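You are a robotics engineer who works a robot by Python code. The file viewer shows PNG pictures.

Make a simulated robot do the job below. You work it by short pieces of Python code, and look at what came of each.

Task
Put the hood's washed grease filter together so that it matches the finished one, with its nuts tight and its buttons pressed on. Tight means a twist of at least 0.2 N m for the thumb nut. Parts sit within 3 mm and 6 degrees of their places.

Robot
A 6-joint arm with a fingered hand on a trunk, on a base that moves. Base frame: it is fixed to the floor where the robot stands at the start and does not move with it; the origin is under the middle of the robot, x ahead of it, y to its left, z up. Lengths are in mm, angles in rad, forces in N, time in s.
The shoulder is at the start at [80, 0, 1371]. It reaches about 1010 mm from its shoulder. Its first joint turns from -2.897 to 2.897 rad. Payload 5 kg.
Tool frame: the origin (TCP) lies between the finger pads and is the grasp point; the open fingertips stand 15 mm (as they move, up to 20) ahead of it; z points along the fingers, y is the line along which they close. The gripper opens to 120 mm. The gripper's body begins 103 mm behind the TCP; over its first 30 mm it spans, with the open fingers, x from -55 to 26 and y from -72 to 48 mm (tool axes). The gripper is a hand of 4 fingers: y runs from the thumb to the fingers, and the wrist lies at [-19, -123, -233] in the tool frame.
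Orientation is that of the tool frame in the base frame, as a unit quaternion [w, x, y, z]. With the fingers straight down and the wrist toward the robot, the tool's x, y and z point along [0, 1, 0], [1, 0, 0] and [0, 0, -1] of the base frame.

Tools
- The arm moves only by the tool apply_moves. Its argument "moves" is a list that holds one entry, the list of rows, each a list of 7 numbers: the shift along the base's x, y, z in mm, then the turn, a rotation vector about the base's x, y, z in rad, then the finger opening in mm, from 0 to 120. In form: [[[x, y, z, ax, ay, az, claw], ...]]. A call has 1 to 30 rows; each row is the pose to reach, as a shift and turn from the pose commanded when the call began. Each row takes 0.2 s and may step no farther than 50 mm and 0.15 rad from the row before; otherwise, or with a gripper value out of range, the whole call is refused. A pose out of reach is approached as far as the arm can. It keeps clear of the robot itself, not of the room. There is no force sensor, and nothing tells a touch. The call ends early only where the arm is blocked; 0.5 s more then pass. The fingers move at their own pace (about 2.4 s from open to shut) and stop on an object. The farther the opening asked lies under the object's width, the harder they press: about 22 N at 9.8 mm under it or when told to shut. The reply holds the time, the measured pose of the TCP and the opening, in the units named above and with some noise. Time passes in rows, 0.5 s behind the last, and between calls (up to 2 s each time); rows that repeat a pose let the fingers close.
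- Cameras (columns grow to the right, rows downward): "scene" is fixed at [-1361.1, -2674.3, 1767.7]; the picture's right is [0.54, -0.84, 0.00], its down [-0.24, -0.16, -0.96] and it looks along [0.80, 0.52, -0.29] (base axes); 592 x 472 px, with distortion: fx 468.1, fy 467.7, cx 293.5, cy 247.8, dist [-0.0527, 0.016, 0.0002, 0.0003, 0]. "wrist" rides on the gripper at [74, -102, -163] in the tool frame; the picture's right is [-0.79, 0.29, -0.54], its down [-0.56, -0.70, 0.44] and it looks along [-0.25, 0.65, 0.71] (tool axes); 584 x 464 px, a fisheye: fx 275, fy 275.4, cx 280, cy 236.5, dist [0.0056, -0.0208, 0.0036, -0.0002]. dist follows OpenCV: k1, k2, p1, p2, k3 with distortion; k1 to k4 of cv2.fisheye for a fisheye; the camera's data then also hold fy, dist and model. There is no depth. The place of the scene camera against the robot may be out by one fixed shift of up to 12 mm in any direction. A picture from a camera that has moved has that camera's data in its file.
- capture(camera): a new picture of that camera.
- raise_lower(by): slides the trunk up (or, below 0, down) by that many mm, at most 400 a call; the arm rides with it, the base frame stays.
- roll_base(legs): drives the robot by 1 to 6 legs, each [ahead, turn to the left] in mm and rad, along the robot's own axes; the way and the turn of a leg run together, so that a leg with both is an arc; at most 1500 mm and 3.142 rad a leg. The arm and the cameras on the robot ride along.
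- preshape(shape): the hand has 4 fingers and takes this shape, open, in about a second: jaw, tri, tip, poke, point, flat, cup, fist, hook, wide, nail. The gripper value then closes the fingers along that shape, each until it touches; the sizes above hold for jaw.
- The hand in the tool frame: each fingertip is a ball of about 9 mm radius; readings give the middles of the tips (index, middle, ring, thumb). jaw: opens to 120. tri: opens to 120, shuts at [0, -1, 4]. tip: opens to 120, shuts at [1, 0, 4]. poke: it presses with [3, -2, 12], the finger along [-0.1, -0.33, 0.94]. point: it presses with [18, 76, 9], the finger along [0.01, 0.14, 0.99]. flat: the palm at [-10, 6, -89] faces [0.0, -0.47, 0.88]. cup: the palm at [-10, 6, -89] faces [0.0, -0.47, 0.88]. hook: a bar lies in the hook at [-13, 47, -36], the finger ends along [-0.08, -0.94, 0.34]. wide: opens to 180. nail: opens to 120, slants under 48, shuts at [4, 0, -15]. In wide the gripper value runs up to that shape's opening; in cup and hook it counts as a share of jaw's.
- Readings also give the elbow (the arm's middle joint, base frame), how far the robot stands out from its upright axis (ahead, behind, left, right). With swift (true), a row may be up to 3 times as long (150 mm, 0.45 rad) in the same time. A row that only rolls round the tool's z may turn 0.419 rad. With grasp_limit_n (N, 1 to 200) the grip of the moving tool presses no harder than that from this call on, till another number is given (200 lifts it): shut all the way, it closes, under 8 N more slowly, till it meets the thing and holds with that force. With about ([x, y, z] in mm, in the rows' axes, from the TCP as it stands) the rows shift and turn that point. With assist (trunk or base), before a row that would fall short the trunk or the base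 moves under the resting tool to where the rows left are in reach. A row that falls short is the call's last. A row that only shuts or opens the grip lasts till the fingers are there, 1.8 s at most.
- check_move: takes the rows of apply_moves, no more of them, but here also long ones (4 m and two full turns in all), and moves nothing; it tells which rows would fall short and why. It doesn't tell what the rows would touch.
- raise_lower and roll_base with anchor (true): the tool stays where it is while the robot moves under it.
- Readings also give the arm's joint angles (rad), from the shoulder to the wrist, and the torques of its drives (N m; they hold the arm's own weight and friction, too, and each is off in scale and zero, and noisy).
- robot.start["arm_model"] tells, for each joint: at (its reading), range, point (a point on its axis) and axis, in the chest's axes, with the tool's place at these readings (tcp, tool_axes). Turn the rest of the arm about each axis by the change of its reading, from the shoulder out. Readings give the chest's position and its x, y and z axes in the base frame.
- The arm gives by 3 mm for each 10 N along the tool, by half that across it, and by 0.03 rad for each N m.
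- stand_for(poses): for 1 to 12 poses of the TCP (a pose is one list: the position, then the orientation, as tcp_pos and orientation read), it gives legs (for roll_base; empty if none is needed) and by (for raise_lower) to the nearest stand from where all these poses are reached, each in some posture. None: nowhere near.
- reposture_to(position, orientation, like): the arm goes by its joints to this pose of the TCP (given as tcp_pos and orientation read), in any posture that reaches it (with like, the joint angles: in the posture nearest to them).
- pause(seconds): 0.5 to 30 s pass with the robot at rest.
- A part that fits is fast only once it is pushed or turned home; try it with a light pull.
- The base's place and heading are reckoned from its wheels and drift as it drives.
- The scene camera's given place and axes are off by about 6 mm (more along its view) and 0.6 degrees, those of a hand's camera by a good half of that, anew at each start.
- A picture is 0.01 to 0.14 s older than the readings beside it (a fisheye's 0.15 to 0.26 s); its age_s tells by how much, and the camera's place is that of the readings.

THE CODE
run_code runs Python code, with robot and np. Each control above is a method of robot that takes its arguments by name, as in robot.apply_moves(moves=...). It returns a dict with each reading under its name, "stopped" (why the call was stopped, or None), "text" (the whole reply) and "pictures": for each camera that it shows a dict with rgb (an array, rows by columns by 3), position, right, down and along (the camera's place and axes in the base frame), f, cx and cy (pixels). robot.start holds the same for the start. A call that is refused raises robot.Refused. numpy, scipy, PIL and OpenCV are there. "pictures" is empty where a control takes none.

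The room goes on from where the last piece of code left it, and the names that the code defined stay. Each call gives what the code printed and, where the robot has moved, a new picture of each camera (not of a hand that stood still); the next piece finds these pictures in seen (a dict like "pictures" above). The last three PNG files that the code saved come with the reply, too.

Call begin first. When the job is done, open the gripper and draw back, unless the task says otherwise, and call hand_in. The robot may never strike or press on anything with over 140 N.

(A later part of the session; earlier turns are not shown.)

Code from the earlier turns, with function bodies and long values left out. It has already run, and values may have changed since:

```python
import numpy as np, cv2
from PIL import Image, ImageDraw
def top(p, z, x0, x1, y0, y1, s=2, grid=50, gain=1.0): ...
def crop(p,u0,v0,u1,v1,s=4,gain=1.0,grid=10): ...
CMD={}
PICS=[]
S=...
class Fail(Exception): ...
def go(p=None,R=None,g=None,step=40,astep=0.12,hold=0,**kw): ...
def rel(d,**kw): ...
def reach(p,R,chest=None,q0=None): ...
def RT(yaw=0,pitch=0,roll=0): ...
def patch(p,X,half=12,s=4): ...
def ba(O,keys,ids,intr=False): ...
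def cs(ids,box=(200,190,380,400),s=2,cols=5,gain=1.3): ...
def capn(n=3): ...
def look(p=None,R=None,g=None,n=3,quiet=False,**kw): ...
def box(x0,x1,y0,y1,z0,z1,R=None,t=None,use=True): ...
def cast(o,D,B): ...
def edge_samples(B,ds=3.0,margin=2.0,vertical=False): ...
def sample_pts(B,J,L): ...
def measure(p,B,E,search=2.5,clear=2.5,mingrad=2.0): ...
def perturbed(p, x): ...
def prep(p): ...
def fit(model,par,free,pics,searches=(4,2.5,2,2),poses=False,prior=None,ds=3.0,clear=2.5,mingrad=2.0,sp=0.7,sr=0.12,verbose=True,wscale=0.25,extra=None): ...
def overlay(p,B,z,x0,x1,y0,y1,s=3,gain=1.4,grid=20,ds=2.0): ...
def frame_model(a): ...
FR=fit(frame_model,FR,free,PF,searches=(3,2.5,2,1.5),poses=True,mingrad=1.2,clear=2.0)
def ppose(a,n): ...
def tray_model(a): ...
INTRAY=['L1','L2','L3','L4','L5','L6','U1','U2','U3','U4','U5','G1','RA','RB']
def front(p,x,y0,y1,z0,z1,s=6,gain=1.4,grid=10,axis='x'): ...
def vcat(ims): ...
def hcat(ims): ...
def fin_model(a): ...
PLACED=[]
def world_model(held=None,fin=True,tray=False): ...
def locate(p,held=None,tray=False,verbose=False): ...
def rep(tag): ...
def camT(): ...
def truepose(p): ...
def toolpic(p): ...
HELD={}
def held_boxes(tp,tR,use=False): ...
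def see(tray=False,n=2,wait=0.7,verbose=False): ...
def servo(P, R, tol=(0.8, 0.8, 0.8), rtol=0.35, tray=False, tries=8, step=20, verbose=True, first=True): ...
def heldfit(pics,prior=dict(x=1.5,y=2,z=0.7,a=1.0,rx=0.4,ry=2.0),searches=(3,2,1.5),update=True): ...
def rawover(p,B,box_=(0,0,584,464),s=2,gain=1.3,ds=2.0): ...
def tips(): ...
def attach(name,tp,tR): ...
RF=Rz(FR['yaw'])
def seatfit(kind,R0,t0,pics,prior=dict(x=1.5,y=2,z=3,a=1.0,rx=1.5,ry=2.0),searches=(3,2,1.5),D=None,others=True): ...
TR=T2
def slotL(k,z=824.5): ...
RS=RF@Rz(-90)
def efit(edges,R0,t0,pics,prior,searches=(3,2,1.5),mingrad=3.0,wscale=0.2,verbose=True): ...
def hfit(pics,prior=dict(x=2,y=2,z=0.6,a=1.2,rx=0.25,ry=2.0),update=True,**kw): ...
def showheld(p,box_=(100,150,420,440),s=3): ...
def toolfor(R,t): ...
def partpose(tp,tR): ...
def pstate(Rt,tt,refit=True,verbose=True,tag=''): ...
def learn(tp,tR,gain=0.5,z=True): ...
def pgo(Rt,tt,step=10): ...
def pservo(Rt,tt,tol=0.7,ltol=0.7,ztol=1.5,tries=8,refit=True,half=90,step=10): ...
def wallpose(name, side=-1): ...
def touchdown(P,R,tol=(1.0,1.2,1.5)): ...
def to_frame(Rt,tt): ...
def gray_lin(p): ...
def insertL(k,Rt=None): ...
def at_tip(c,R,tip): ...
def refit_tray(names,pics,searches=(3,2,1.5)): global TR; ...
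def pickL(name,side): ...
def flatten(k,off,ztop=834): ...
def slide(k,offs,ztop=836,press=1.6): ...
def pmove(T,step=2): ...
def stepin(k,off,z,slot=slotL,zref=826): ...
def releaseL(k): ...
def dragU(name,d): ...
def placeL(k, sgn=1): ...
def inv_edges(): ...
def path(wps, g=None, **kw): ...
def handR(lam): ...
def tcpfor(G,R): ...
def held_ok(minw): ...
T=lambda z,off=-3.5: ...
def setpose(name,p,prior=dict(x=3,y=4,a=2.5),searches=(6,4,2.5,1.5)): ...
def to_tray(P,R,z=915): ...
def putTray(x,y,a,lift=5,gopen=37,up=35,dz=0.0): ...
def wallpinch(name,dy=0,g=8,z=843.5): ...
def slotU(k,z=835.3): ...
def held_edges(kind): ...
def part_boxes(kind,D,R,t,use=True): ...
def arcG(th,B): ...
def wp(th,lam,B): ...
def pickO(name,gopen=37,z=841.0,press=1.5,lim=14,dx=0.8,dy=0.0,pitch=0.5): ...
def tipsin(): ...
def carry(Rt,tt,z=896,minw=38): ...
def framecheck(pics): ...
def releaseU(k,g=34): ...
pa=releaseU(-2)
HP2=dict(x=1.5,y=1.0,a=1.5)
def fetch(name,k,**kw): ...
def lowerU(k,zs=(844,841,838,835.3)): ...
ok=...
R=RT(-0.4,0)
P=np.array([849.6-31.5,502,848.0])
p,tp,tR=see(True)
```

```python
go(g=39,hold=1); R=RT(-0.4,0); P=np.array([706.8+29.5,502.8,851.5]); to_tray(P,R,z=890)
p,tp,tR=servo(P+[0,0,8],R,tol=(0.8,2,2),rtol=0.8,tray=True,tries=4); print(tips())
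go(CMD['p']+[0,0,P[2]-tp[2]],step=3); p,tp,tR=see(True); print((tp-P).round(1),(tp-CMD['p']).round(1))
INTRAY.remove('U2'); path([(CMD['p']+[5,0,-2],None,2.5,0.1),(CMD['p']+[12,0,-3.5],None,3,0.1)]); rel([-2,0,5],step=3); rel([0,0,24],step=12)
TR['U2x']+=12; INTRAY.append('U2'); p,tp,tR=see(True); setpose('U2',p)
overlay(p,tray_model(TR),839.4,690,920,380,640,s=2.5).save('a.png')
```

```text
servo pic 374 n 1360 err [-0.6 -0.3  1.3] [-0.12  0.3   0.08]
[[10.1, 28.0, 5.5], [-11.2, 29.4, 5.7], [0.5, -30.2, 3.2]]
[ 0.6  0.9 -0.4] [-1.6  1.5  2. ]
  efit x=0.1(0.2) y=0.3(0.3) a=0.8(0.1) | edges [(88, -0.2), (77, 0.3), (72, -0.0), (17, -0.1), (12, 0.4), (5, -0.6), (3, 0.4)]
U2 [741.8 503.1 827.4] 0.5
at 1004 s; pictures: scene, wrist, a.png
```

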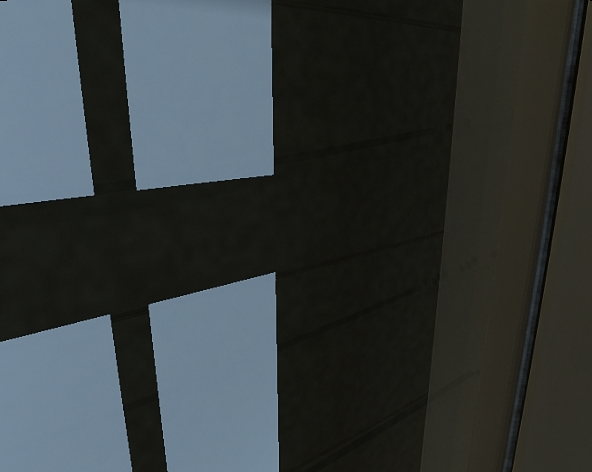

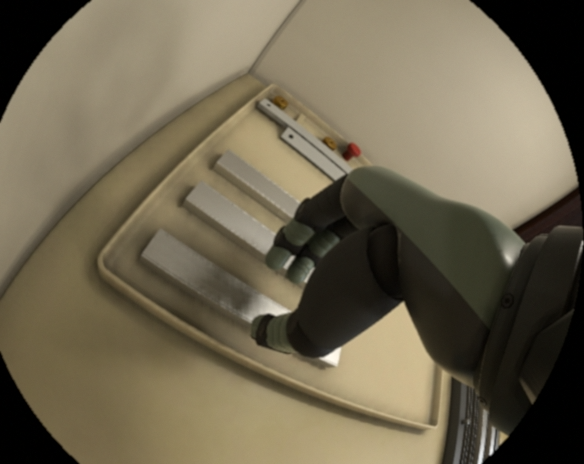

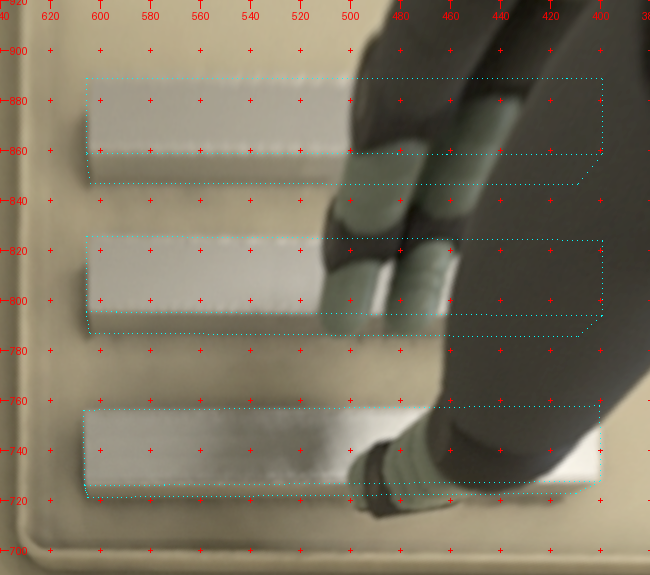

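```python
p,tp,tR,ok=fetch('U2',2)
if ok:
    p,ok=lowerU(2)
    if ok: p=releaseU(2)
crop(p,110,150,400,420,2,1.3,0).save('b.png')
```

```text
efit x=-0.1(0.2) y=0.1(0.3) a=0.1(0.1) | edges [(80, -0.0), (58, 0.1), (67, -0.0), (17, -0.1), (15, 0.3), (5, -0.7), (4, 0.3)]
U2 [741.7 503.2 827.4] 0.5
  servo pic 378 n 1256 err [ 0.9 -0.3 -0.3] [-0.2  -0.13  0.04]
  down [ 0.4 -0.  -0.1] [-2.2  0.4  2.7] [[10.1, 27.4, 4.6], [-10.8, 27.4, 5.0], [-0.5, -29.0, 2.9]] [ 0.2 -3.  -0.6 -1.7  0.1 -0.3 -0.2]
  closed [ 0.4 -0.4  0.3] [-2.2  0.1  3.1] 25.1 [[11.8, 19.7, 4.8], [-11.2, 21.4, 3.6], [0.0, -23.2, 2.9]] [-0.  -3.  -0.8 -1.2  0.6 -0.5 -0.2]
  efit x=-0.2(0.1) y=0.0(0.2) a=-0.0(0.1) | edges [(78, 0.1), (63, -0.0), (54, -0.2), (17, 0.0), (17, -0.1), (5, -0.5), (5, 0.3)]
  tips in part [[21.0, 11.4, 9.1], [22.7, -11.6, 10.3], [-21.9, -0.4, 11.1]]
  tips in part [[21.0, 11.4, 9.1], [22.7, -11.6, 10.3], [-21.9, -0.4, 11.1]]
  efit x=-0.3(0.1) y=0.2(0.3) a=-0.0(0.1) | edges [(77, 0.3), (57, -0.3), (55, -0.7), (17, -0.1), (17, 0.7), (5, -0.6), (4, 0.6)]
  efit x=0.4(0.1) y=-0.2(0.2) a=0.1(0.1) | edges [(79, 0.4), (81, -0.0), (55, -0.4), (17, -0.1), (17, 0.2), (1, -1.0), (5, 0.5)]
  tips in part [[20.9, 11.4, 9.1], [22.6, -11.6, 10.3], [-22.0, -0.4, 11.1]]
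   pic 383 n 832 z 848.9 err(across,along,up) [ 0.2  0.1 -0.1] rot [ 0.13  0.31 -0.12] true-cmd [-1.6  0.2  1. ] inhand [ 0.   0.1 -0.1]
   pic 384 n 822 z 843.6 err(across,along,up) [ 0.5 -1.2  8.3] rot [ 0.1   0.33 -0.11] true-cmd [-2.8 -0.2  0.6] inhand [-0.  0.  0.]
      13.41 [8.21, -1.17, 0.26]
   pic 385 n 813 z 841.4 err(across,along,up) [ 0.7 -1.   6.1] rot [ 0.09  0.33 -0.38] true-cmd [-2.6 -0.3  1.4] inhand [ 0.1 -0.  -0.3]
      14.01 [7.75, -1.14, 0.32]
   pic 386 n 817 z 838.2 err(across,along,up) [ 0.4 -0.1  2.9] rot [ 0.1   0.31 -0.5 ] true-cmd [-1.7 -0.   1.2] inhand [ 0.1 -0.  -0.1]
      14.13 [7.92, -1.22, 0.26]
   pic 387 n 808 z 835.7 err(across,along,up) [0.6 0.1 0.4] rot [ 0.15  0.35 -0.49] true-cmd [-1.5 -0.3  1.5] inhand [-0.  0. -0.]
      14.53 [7.8, -1.27, 0.28]
  efit x=-0.4(0.1) y=-0.3(0.3) a=0.2(0.1) | edges [(74, 0.4), (86, 0.1), (75, -0.4), (17, -0.1), (10, 0.6), (4, -0.7), (4, 1.1)]
  efit x=-0.6(0.4) y=-0.4(0.3) z=0.4(0.7) a=0.5(0.3) rx=0.7(0.5) | edges [(74, 0.3), (85, 0.1), (74, -0.3), (17, -0.1), (10, 0.2), (4, -0.6), (5, 1.0)]
at 1034 s; pictures: scene, wrist, b.png
```

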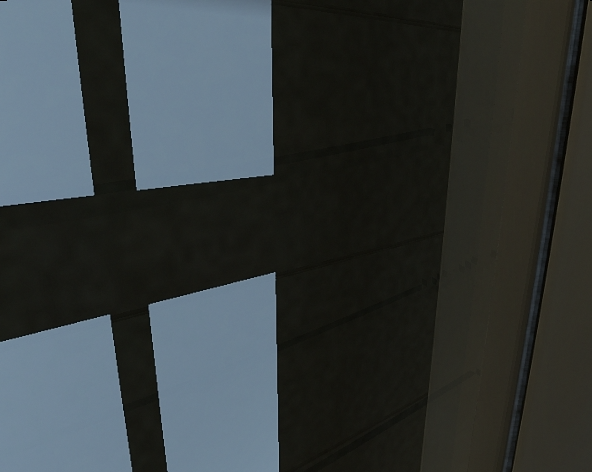

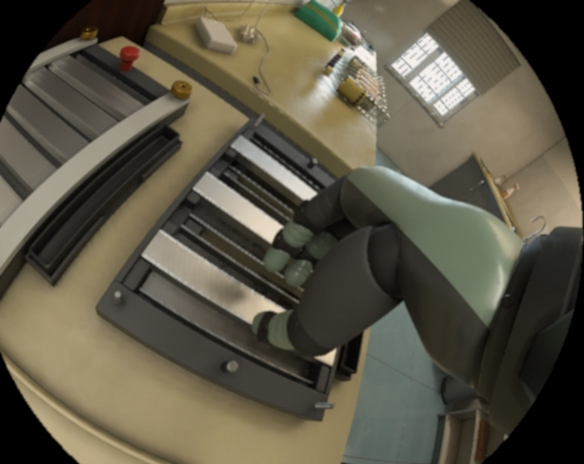

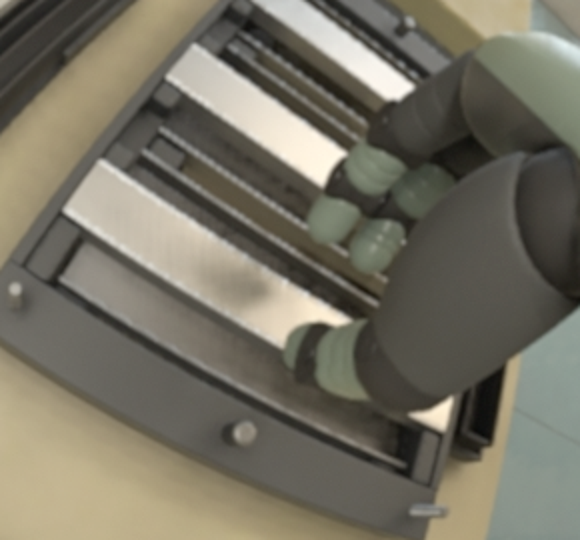

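```python
p,tp,tR,ok=fetch('U3',-1)
p,tp,tR,ok=pservo(RS,slotU(-1,846.5),tol=0.9,ltol=0.6,step=3,tries=4)
p,e,er=stepin(-1,0,843.3,slot=slotU,zref=835.3)
crop(p,110,150,400,420,2,1.3,0).save('b.png')
```

```text
efit x=-0.4(0.2) y=0.0(0.3) a=-0.1(0.1) | edges [(13, 0.4), (63, 0.1), (74, -0.1), (17, -0.1), (15, 0.1), (4, -0.7), (4, 0.4)]
U3 [809.4 502.2 827.4] -0.6
  servo pic 391 n 898 err [0.  0.4 0.1] [0.27 0.14 0.14]
  down [0.7 1.2 0.6] [-1.5  2.7  3.9] [[11.7, 26.8, 5.2], [-11.5, 27.2, 3.7], [-0.3, -29.0, 2.3]] [ 0.3 -2.8  0.  -0.7  0.1 -0.4 -0. ]
  closed [ 2.   0.6 -0.1] [-0.2  2.2  3.3] 24.4 [[12.3, 20.1, 4.6], [-10.3, 20.7, 5.2], [0.0, -24.4, 3.7]] [-0.6 -1.2  0.2 -0.4  0.5 -0.4 -0.1]
  efit x=-0.0(0.2) y=-0.1(0.3) a=1.2(0.1) | edges [(25, -0.1), (67, 0.0), (54, 0.0), (17, -0.0), (17, 0.3), (5, -0.6), (4, 0.3)]
  tips in part [[22.2, 12.6, 8.8], [22.3, -10.0, 8.1], [-22.5, 1.3, 10.1]]
  tips in part [[22.2, 12.6, 8.8], [22.3, -10.0, 8.1], [-22.5, 1.3, 10.1]]
  efit x=-0.1(0.1) y=-0.0(0.2) a=0.1(0.1) | edges [(76, 0.3), (65, -0.0), (54, -0.1), (17, 0.0), (17, 0.3), (5, -0.4), (4, 0.3)]
  efit x=-0.0(0.1) y=-0.1(0.2) a=-0.6(0.1) | edges [(77, 0.4), (81, -0.4), (50, 0.2), (17, 0.1), (17, -0.5), (5, -0.1), (5, 0.8)]
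  tips in part [[22.2, 13.0, 8.8], [21.7, -10.9, 9.6], [-22.4, 1.2, 10.1]]
   pic 396 n 435 z 848.5 err(across,along,up) [ 1.3  0.4 -0.5] rot [ 0.33 -0.04 -0.08] true-cmd [-1.7 -0.5  1.1] inhand [ 0.1  0.1 -0. ]
   pic 397 n 431 z 848.5 err(across,along,up) [-0.3 -1.  -0.5] rot [-0.08  0.2   0.64] true-cmd [-2.7  0.5  0.7] inhand [ 0.2 -0.1  0.7]
   pic 398 n 430 z 848.2 err(across,along,up) [-0.3 -0.9 -0.8] rot [-0.07  0.3   0.16] true-cmd [-3.1  0.5  0.2] inhand [ 0. -0.  0.]
   pic 399 n 427 z 849.1 err(across,along,up) [1.  0.2 0.1] rot [ 0.3  -0.05 -0.25] true-cmd [-2.6 -0.7  0.7] inhand [-0.1 -0.   0.1]
   pic 400 n 430 z 848.7 err(across,along,up) [-0.1  0.1 -0.3] rot [ 0.33 -0.1  -0.31] true-cmd [-2.6  0.1  0.3] inhand [ 0.1 -0.  -0.1]
   pic 401 n 427 z 846.2 err(across,along,up) [-0.2  0.2 -0.3] rot [-0.1   0.21  0.14] true-cmd [-2.4  0.1  0.2] inhand [ 0. -0. -0.]
   pic 402 n 432 z 843.7 err(across,along,up) [-0.   0.2  8.4] rot [-0.08  0.22  0.56] true-cmd [-2.2  0.2  0.8] inhand [ 0.1 -0.   0.4]
      17.02 [7.76, -1.02, 0.37]
at 1067 s; pictures: scene, wrist, b.png
```

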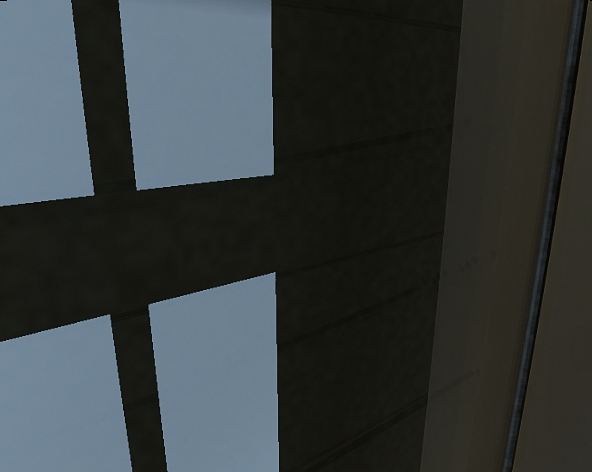

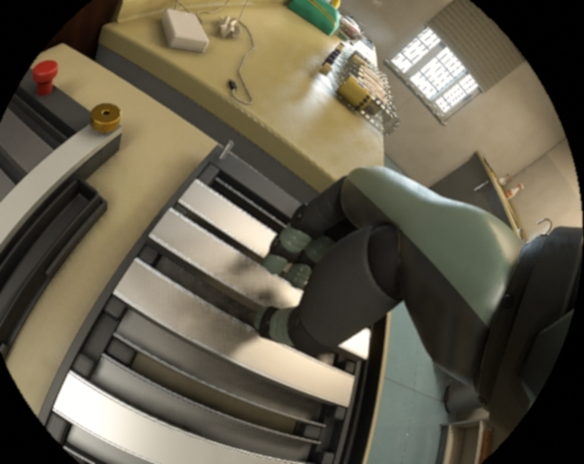

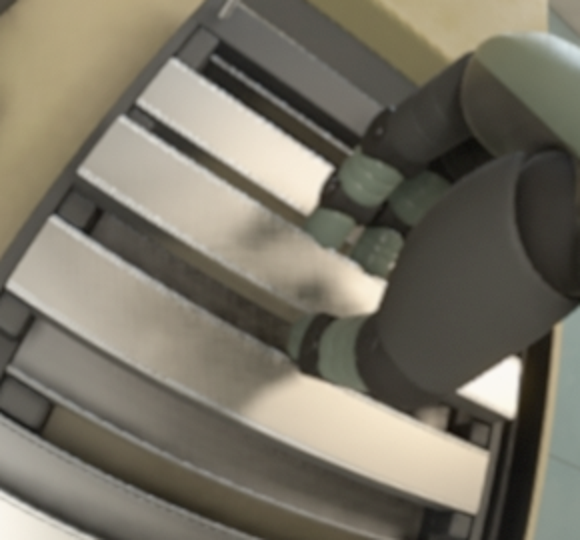

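```python
p,e,er=stepin(-1,0,841.5,slot=slotU,zref=835.3)
p=releaseU(-1,31.5)
rawover(p,part_boxes('U',dict(TR,th=1.5),RS,slotU(-1,835.3)),(90,170,400,420),3,ds=6).save('b.png')
```

```text
pic 403 n 429 z 843.2 err(across,along,up) [-0.1  0.3  7.9] rot [-0.06  0.01  0.71] true-cmd [-2.1 -0.   2.1] inhand [-0.2 -0.1  0.2]
      16.15 [6.94, -0.8, 0.19]
  efit x=0.0(0.1) y=0.0(0.3) a=-0.0(0.1) | edges [(63, 0.5), (85, 0.2), (75, -0.3), (17, -0.1), (8, 0.8), (3, -1.1), (4, 1.1)]
  efit x=-0.2(0.4) y=-0.0(0.3) z=0.3(0.8) a=0.3(0.3) rx=0.8(0.6) | edges [(63, 0.5), (85, 0.1), (74, -0.2), (17, -0.1), (8, 0.3), (3, -0.9), (3, 1.0)]
at 1073 s; pictures: scene, wrist, b.png
```

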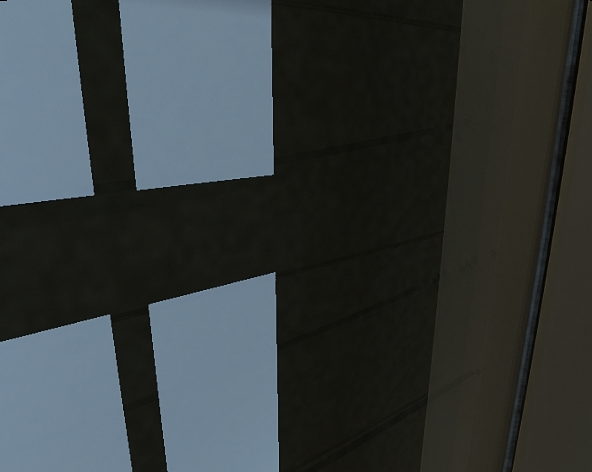

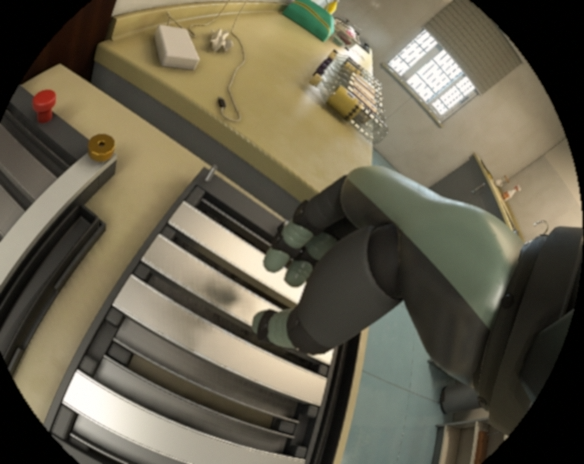

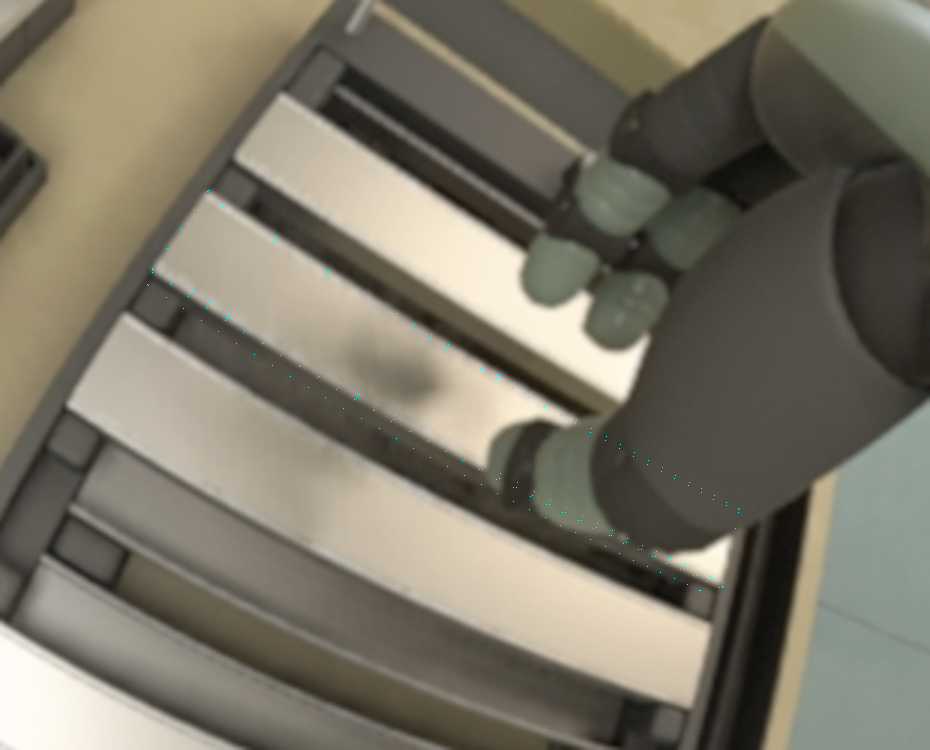

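```python
p,tp,tR,ok=fetch('U4',1)
p,tp,tR,ok=pservo(RS,slotU(1,846.5),tol=0.9,ltol=0.6,step=3,tries=4)
p,e,er=stepin(1,0,843.3,slot=slotU,zref=835.3)
if abs(e[0])+abs(er[2])*1.6<1.8 and abs(e[1])<1.2:
    p,e,er=stepin(1,0,841.5,slot=slotU,zref=835.3)
    p=releaseU(1,31.5)
rawover(p,part_boxes('U',dict(TR,th=1.5),RS,slotU(1,835.3)),(90,130,400,420),2,ds=6).save('b.png')
```

```text
efit x=-0.1(0.2) y=0.0(0.3) a=-0.1(0.1) | edges [(65, 0.7), (65, 0.1), (68, -0.2), (17, 0.0), (11, -0.0), (3, -0.8), (5, 0.4)]
U4 [873.6 502.1 827.4] -0.1
  servo pic 406 n 549 err [-1.3  1.1 -0.1] [0.02 0.23 0.17]
  servo pic 407 n 556 err [-0.4  0.4 -0. ] [-0.24 -0.14  0.19]
  down [-0.1  0.8  0.7] [-2.6  1.9  2.5] [[11.1, 26.9, 4.4], [-10.9, 28.1, 5.0], [0.1, -28.6, 5.1]] [ 0.3 -0.9  0.2 -0.9  0.2 -0.3 -0.1]
  closed [-0.8  0.5  0.5] [-3.3  1.5  2.3] 25.7 [[12.5, 20.7, 3.4], [-11.8, 22.4, 4.4], [0.1, -21.8, 3.0]] [ 0.8 -0.8  0.3 -0.8  0.3 -0.4 -0.1]
  efit x=-0.2(0.2) y=-0.0(0.3) a=-0.0(0.1) | edges [(40, 0.6), (80, 0.1), (53, -0.2), (17, 0.0), (2, -0.6), (4, -0.6), (5, 0.2)]
  tips in part [[20.7, 13.1, 10.6], [22.5, -11.2, 9.7], [-21.7, 0.5, 11.1]]
  tips in part [[20.7, 13.1, 10.6], [22.5, -11.2, 9.7], [-21.7, 0.5, 11.1]]
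  efit x=-0.2(0.2) y=0.2(0.3) a=-0.8(0.1) | edges [(78, 0.4), (61, 0.0), (53, -0.6), (17, 0.1), (7, 0.8), (5, -0.4), (4, 0.8)]
  efit x=0.2(0.1) y=-0.2(0.2) a=0.1(0.1) | edges [(78, 0.7), (82, -0.2), (49, -0.2), (17, -0.1), (17, 0.3), (4, -0.1), (5, 1.0)]
  tips in part [[20.5, 13.3, 10.6], [21.3, -10.4, 9.0], [-21.8, 0.2, 11.1]]
   pic 412 n 634 z 849.5 err(across,along,up) [1.3 0.7 0.5] rot [ 0.28  0.1  -0.39] true-cmd [-1.9 -0.7  1.3] inhand [ 0.2  0.1 -0. ]
   pic 413 n 641 z 849.1 err(across,along,up) [-1.1 -0.   0.1] rot [-0.1   0.41  1.04] true-cmd [-1.9  0.1  1.1] inhand [-0.8 -0.3  0.9]
   pic 414 n 640 z 848.8 err(across,along,up) [ 0.7 -0.  -0.2] rot [-0.01 -0.29  0.14] true-cmd [-1.8 -0.8  0.9] inhand [-0.2 -0.3  0.1]
   pic 415 n 630 z 846.5 err(across,along,up) [ 0.8 -0.1  0. ] rot [-0.03 -0.29  0.08] true-cmd [-1.8 -1.1  1. ] inhand [ 0.1 -0.1 -0. ]
   pic 416 n 627 z 846.3 err(across,along,up) [ 0.4 -0.9 -0.2] rot [-0.03 -0.27  0.09] true-cmd [-2.7 -1.   0.8] inhand [ 0.  -0.1 -0. ]
   pic 417 n 635 z 846.4 err(across,along,up) [-0.8 -0.5 -0.1] rot [-0.11  0.47  0.12] true-cmd [-2.7 -0.1  0.8] inhand [ 0. -0.  0.]
   pic 418 n 632 z 846.4 err(across,along,up) [-0.7 -0.4 -0.1] rot [-0.11  0.46  0.14] true-cmd [-2.9  0.1  0.7] inhand [-0. -0.  0.]
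  pservo: not within tolerance
   pic 419 n 632 z 844.1 err(across,along,up) [-0.2  0.1  8.8] rot [ 0.29  0.12 -0.22] true-cmd [-2.7  0.1  1.6] inhand [ 0.1 -0.   0.1]
      15.84 [8.09, -1.16, 0.26]
   pic 420 n 632 z 843.6 err(across,along,up) [0.1 0.3 8.3] rot [0.26 0.05 0.16] true-cmd [-2.6 -0.1  2.9] inhand [0.2 0.2 0.4]
      12.83 [6.67, -0.72, 0.28]
  efit x=-0.1(0.1) y=-0.1(0.3) a=0.3(0.1) | edges [(72, 0.2), (86, 0.2), (74, -0.3), (17, -0.1), (8, 0.8), (3, -0.9), (4, 1.2)]
  efit x=-0.1(0.4) y=-0.1(0.3) z=-0.0(0.8) a=0.5(0.3) rx=0.5(0.6) | edges [(73, 0.2), (86, 0.1), (74, -0.2), (17, -0.1), (8, 0.3), (3, -0.9), (3, 1.0)]
at 1111 s; pictures: scene, wrist, b.png
```

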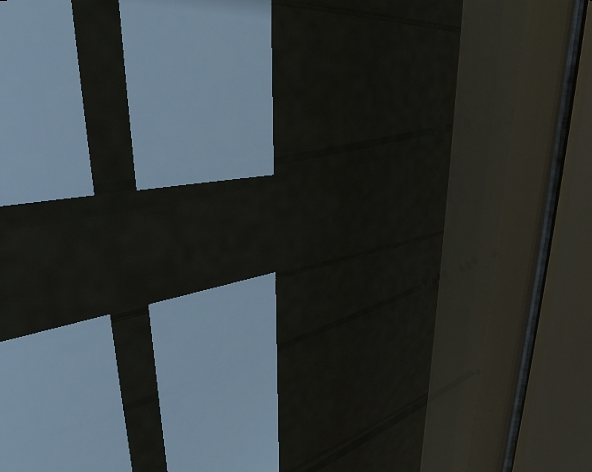

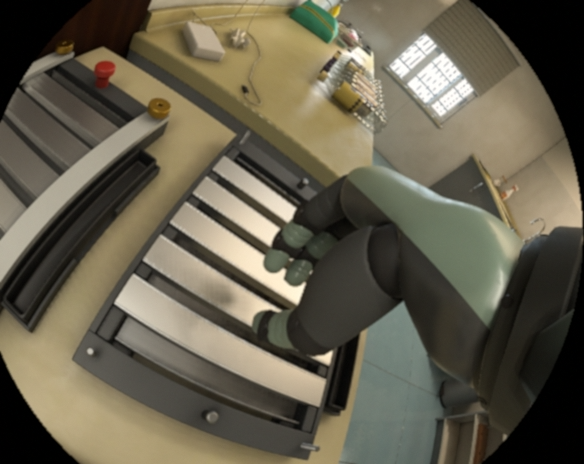

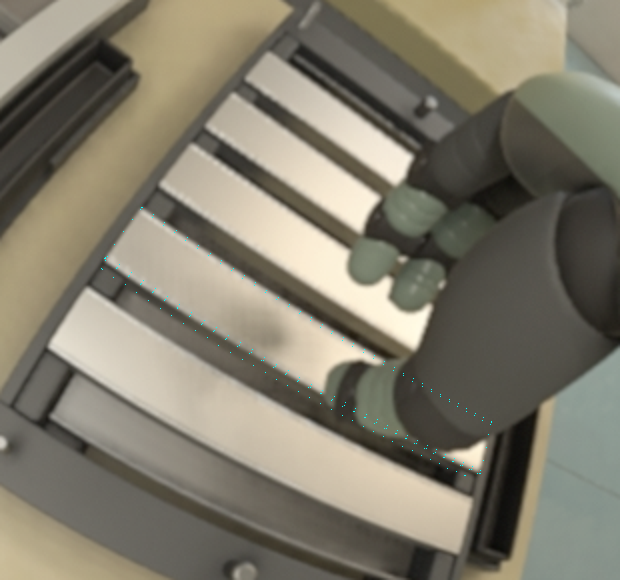

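```python
PL_use=True
def stud(sx,sy,z=868): return np.array([FR['x'],FR['y'],z])+RF@np.array([98*sx,146.3*sy,0])
for P in ([618,-70,900],[814,-70,900],[618,-216,900],[618,77,900]): print(P,reach(np.array(P,float),RT(0,0)))
SV=[]
go(CMD['p']*[1,1,0]+[0,0,915],step=20)
for P,yaw in (([716,-30,915],-45),([814,-70,900],0),([830,-250,905],0),([700,-230,905],0),([630,-70,900],0),([690,-10,905],0)):
    go(P,RT(yaw,0)); q,_,_=see(); SV.append(q); print(q['id'],q['n'],q['dx'].round(1))
def studpatch(q,sx,sy,z=868,h=14,s=7):
    c=stud(sx,sy,z); return top(q,z,c[0]-h,c[0]+h,c[1]-h,c[1]+h,s,0,1.3)
def cross(im,r=3):
    d=ImageDraw.Draw(im); w,h=im.size; d.line([w/2-r,h/2,w/2+r,h/2],fill=(255,0,0)); d.line([w/2,h/2-r,w/2,h/2+r],fill=(255,0,0)); return im
vcat([hcat([cross(studpatch(q,sx,sy)) for q in SV+[p]]) for sx,sy in ((1,1),(1,-1),(-1,1),(-1,-1))]).save('a.png')
```

```text
[618, -70, 900] {'q': array([ 1.06,  0.12,  0.  ,  1.86,  0.55, -1.61, -0.92]), 'err': 0.0, 'margin': 0.4, 'elbow': array([ 330.,  194., 1034.]), 'wrist': array([ 495.,  -89., 1133.])}
[814, -70, 900] {'q': array([ 0.74,  0.42,  0.  ,  1.43,  0.42, -1.35, -0.71]), 'err': 0.0, 'margin': 0.65, 'elbow': array([ 438.,  134., 1078.]), 'wrist': array([ 691.,  -89., 1133.])}
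[618, -216, 900] {'q': array([ 1.19,  0.43,  0.  ,  1.41,  0.59, -1.56, -1.1 ]), 'err': 0.0, 'margin': 0.45, 'elbow': array([ 366.,   77., 1080.]), 'wrist': array([ 495., -235., 1133.])}
[618, 77, 900] {'q': array([ 0.81, -0.17,  0.  ,  2.17,  0.44, -1.52, -0.7 ]), 'err': 0.0, 'margin': 0.4, 'elbow': array([ 266.,  288., 1026.]), 'wrist': array([ 495.,   58., 1133.])}
422 939 [ 0.1 -0.7 -0.2  0.   0.   0. ]
423 765 [ 0.5 -0.5  0.  -0.1  0.   0. ]
424 882 [ 0.3 -1.2  0.5  0.   0.   0. ]
425 1026 [-0.3  1.3 -0.1  0.   0.   0.1]
426 1078 [-0.2 -0.3  0.4 -0.  -0.   0.1]
427 870 [-1.   0.3 -0.2  0.   0.   0.2]
at 1125 s; pictures: scene, wrist, a.png
```

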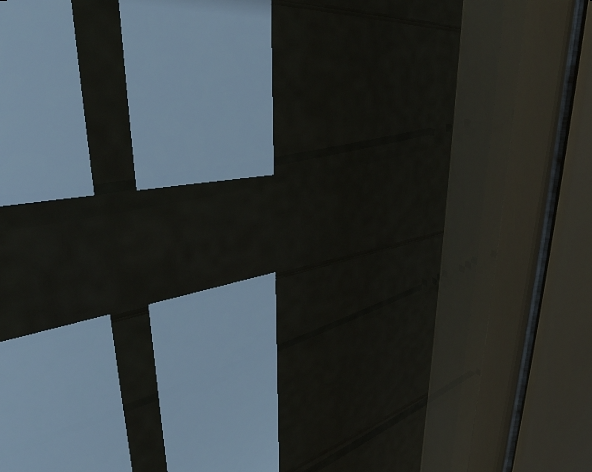

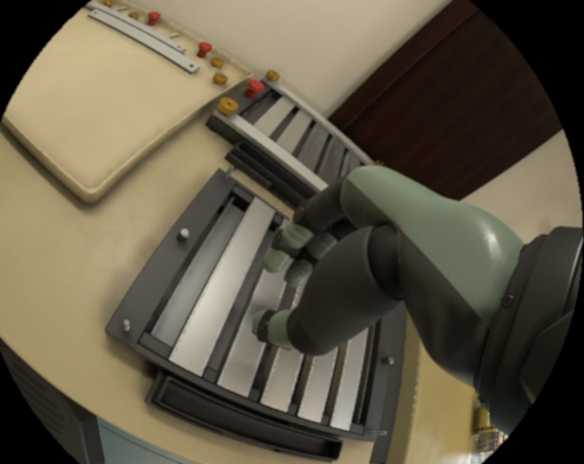

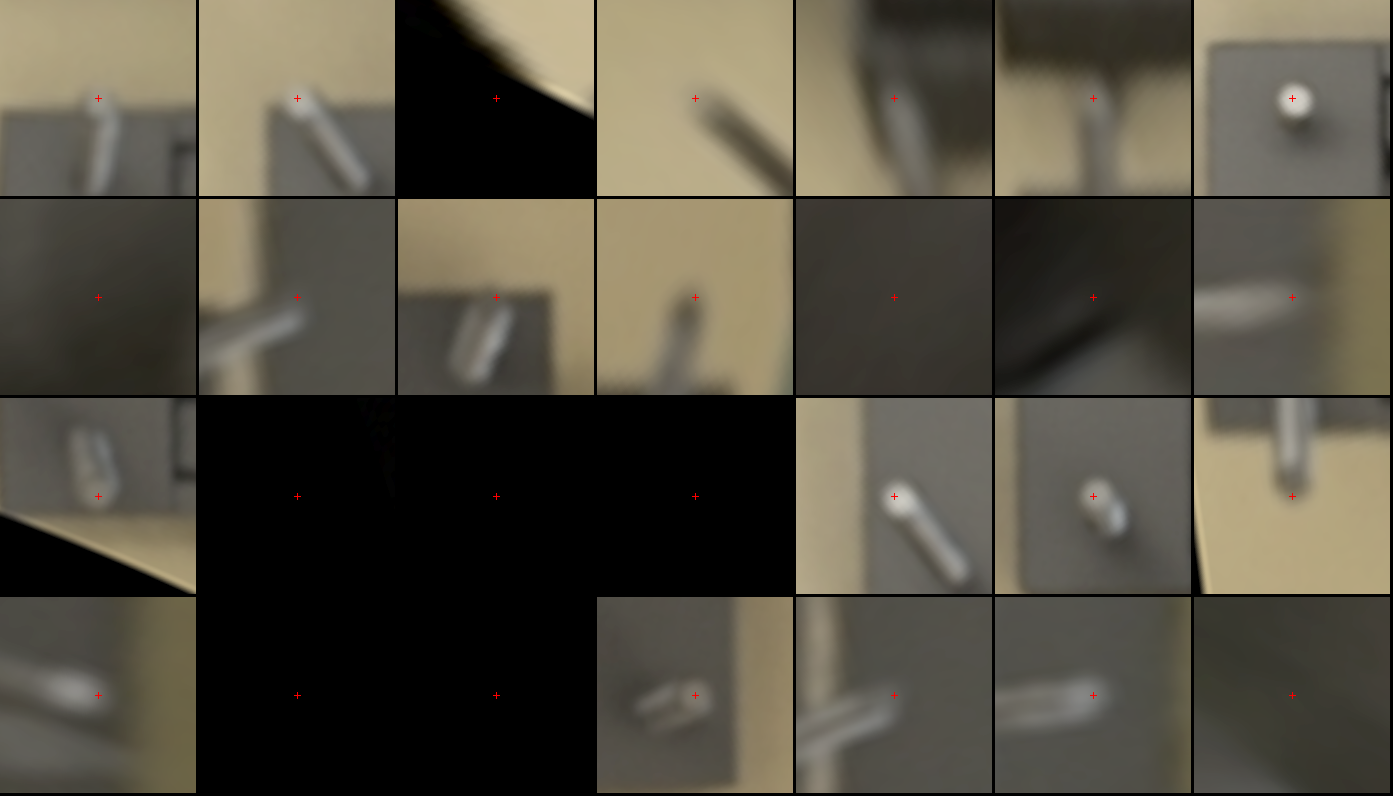

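```python
TV=[]
go([780,130,920],RT(0,0))
for P,yaw in (([990,150,905],0),([1000,300,905],0),([990,400,905],0),([930,470,900],0),([1020,330,910],-35)):
    go(P,RT(yaw,0)); q,_,_=see(True); TV.append(q); print(q['id'],q['n'],q['dx'].round(1))
vcat([top(q,841,970,1125,170,640,s=2.6,grid=20,gain=1.2) for q in (TV[0],TV[2],TV[4])]).save('a.png')
```

```text
428 386 [ 0.   0.5 -1.2 -0.   0.1  0.2]
429 456 [-0.2 -0.4 -0.6  0.1  0.1  0.2]
430 324 [ 0.4  0.1  0.2  0.  -0.   0.1]
431 182 [ 0.2  0.3  0.2 -0.   0.   0. ]
432 365 [ 0.4 -0.8  0.3 -0.   0.1  0. ]
at 1139 s; pictures: scene, wrist, a.png
```

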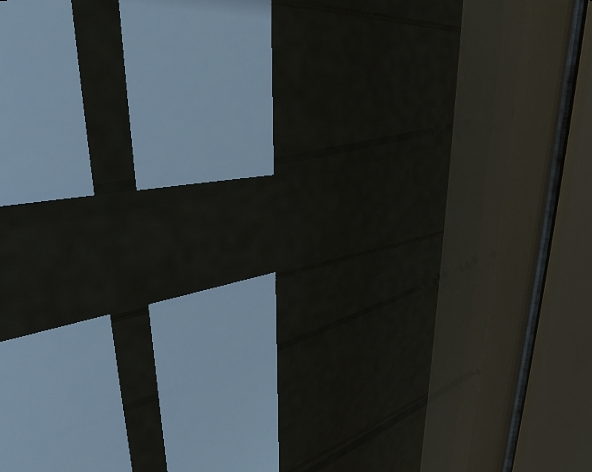

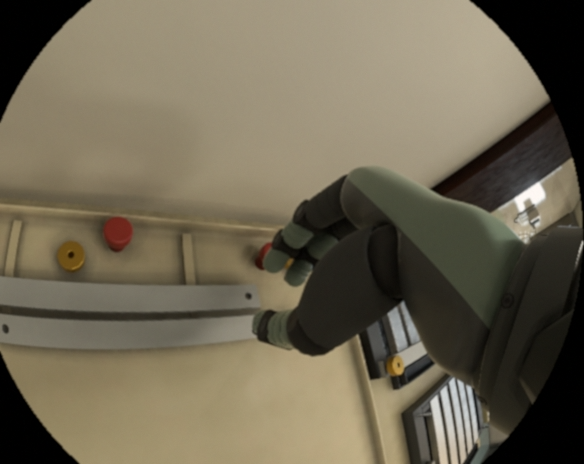

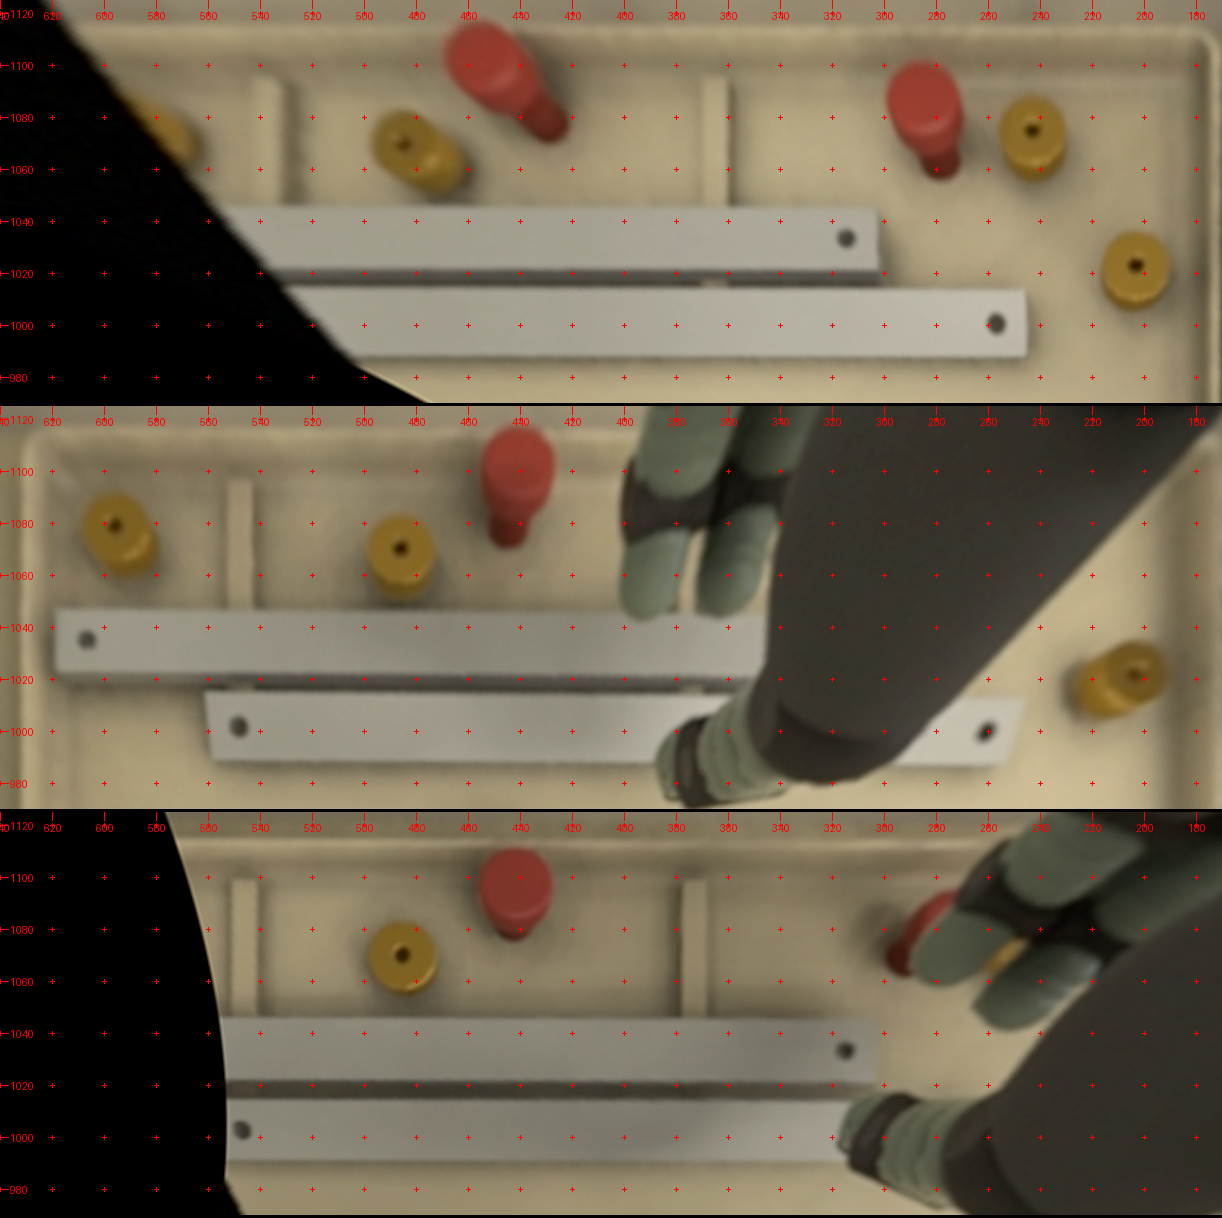

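```python
lowp=[q for q in PICS if q.get('id') in (339,340)]
q=lowp[-1]
ims=[crop(q,180,112,300,178,8,1.2,0),crop(q,290,110,350,225,5,1.2,0)]
hcat(ims).save('a.png')
def blob(q,c,z,kind,h=22,s=4):
    a,P=patch(q,np.array([c[0],c[1],z]),half=h,s=s); return a
q=TV[0]
hcat([crop(TV[0],130,150,300,300,4,1.2,0),crop(TV[1],60,90,260,260,3,1.2,0)]).save('b.png')
```

```text
at 1139 s; pictures: a.png, b.png
```

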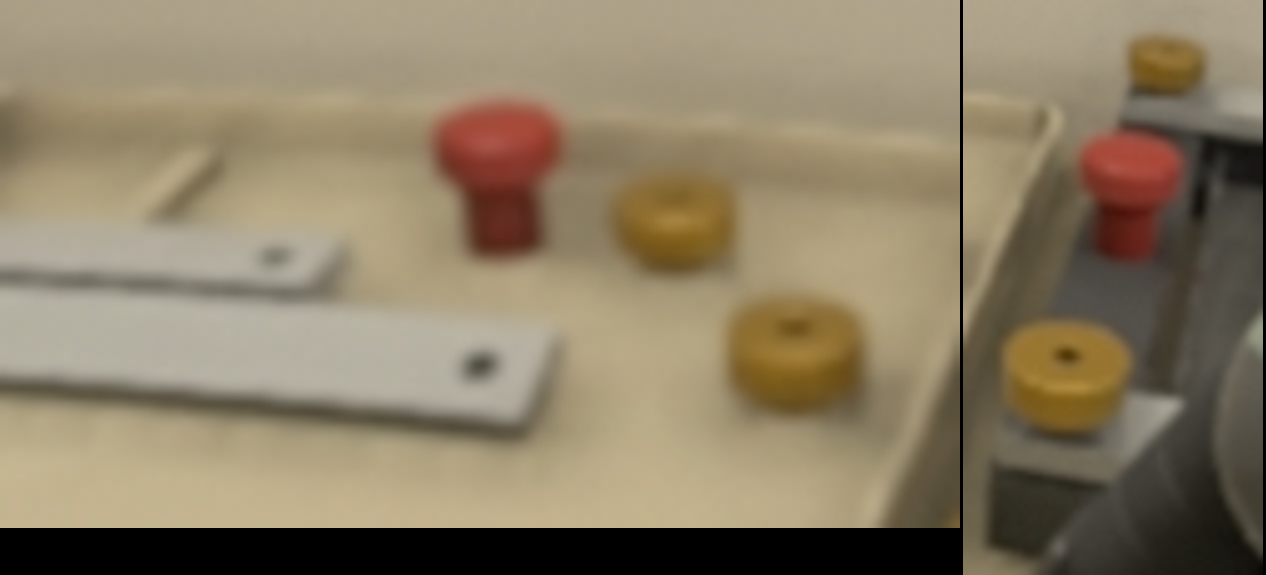

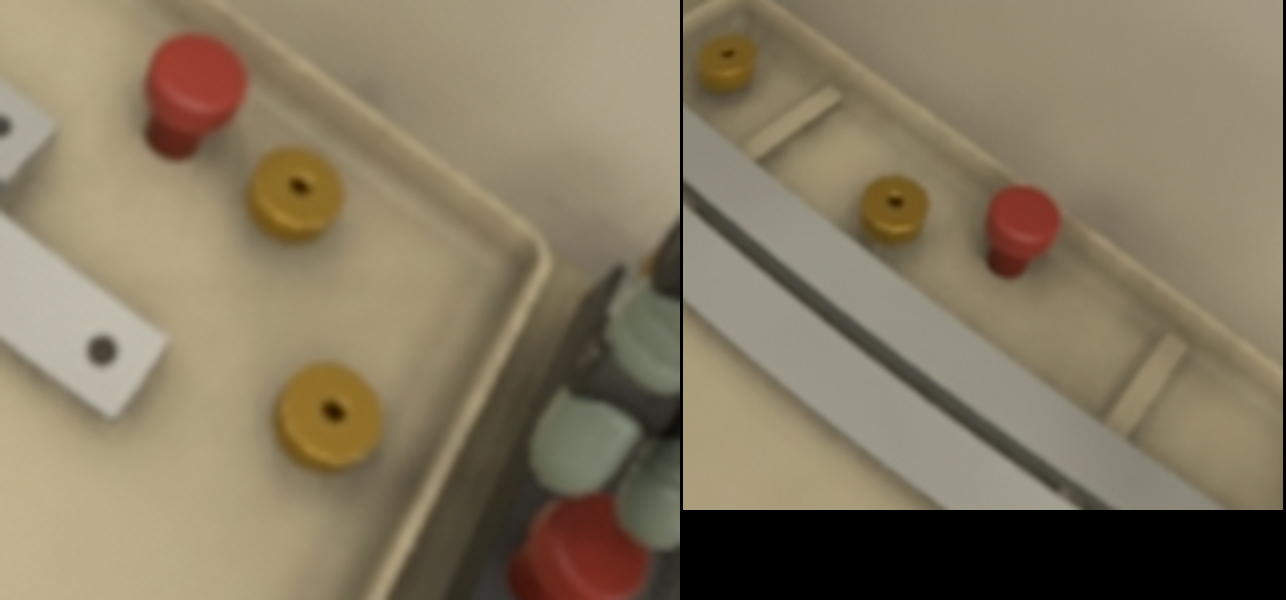

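```python
go(g=60,hold=1); R=RT(-0.5,0); P=np.array([1010-39,404,841.5+9+5]); go([P[0],P[1],900],R)
p,tp,tR=servo(P+[0,0,8],R,tol=(1.5,2,2),rtol=0.8,tray=True,tries=3); t2=S['joint torques']; print(tips())
go(CMD['p']+[0,0,P[2]-tp[2]-1.5],step=2); p,tp,tR=see(True); print((tp-P).round(1),(tp-CMD['p']).round(1),np.subtract(S['joint torques'],t2).round(1))
INTRAY.remove('RB')
path([(CMD['p']+[-6,0,-4],None,2,0.1),(CMD['p']+[-12,0,-6.5],None,2,0.1),(CMD['p']+[-25,0,-6.5],None,3,0.1)]); p,tp,tR=see(True); print((tp-P).round(1),(tp-CMD['p']).round(1),np.subtract(S['joint torques'],t2).round(1))
rel([0,0,25],step=8); p,tp,tR=see(True)
top(p,835,930,1125,220,640,s=2.6,grid=20,gain=1.2).save('a.png')
```

```text
servo pic 433 n 209 err [ 1.1  0.2 -1.2] [-0.23  0.17 -0.03]
[[12.0, 38.3, 5.2], [-11.9, 38.9, 4.9], [0.4, -40.1, 2.7]]
[-0.1  0.9  0.1] [-2.8  0.7  1.2] [ 0.4 -2.3  0.1 -0.9 -0.1 -0.2 -0.1]
[-24.5   1.5  -7.4] [-2.2  1.3  0.1] [-0.2 -0.2 -0.1  0.1 -0.   0.1 -0. ]
at 1151 s; pictures: scene, wrist, a.png
```

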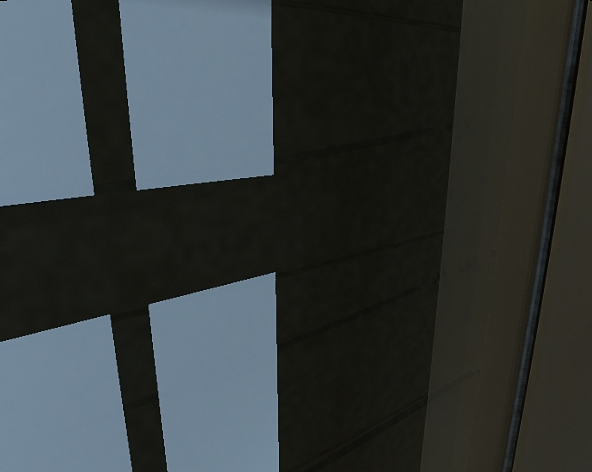

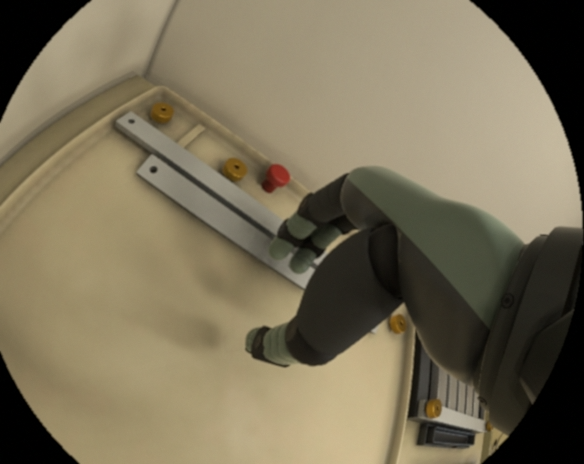

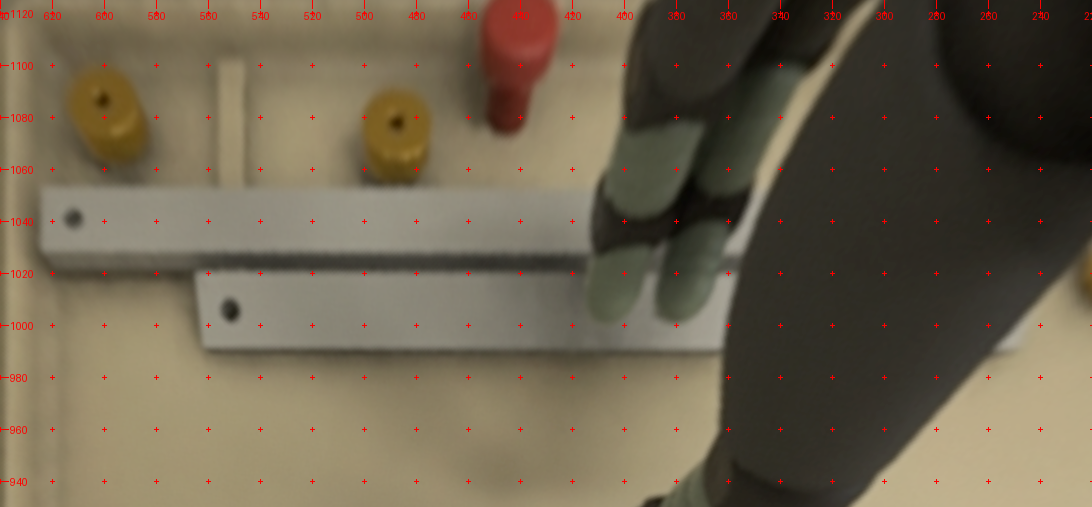

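```python
R=RT(-0.5,0); P=np.array([1016+13-39,268,845.5]); go([P[0],P[1],885],R)
p,tp,tR=servo(P+[0,0,16],R,tol=(1.5,2,2),rtol=0.8,tray=True,tries=3); t2=S['joint torques']
go(CMD['p']+[0,0,P[2]-tp[2]],step=4); p,tp,tR=see(True); print((tp-P).round(1),(tp-CMD['p']).round(1),np.subtract(S['joint torques'],t2).round(1))
path([(CMD['p']+[-12,0,-2],None,4,0.1),(CMD['p']+[-55,0,-2],None,8,0.1)]); p,tp,tR=see(True); print((tp-P).round(1),(tp-CMD['p']).round(1),np.subtract(S['joint torques'],t2).round(1))
rel([3,0,4],step=3); rel([0,0,28],step=14); go([955,370,885]); p,tp,tR=see(True)
top(p,835,900,1125,220,640,s=2.6,grid=20,gain=1.2).save('a.png')
```

```text
servo pic 437 n 382 err [-0.7 -0.2 -0. ] [-0.2   0.35  0.13]
[0.2 0.5 0.5] [-1.8  0.4  0.5] [ 0.3 -0.2  0.3  1.2  0.  -0.1 -0.1]
[-56.    1.2  -0.9] [-3.   1.2  1.1] [-0.7 -3.7 -0.8  0.7  0.2 -0.1 -0.1]
at 1162 s; pictures: scene, wrist, a.png
```

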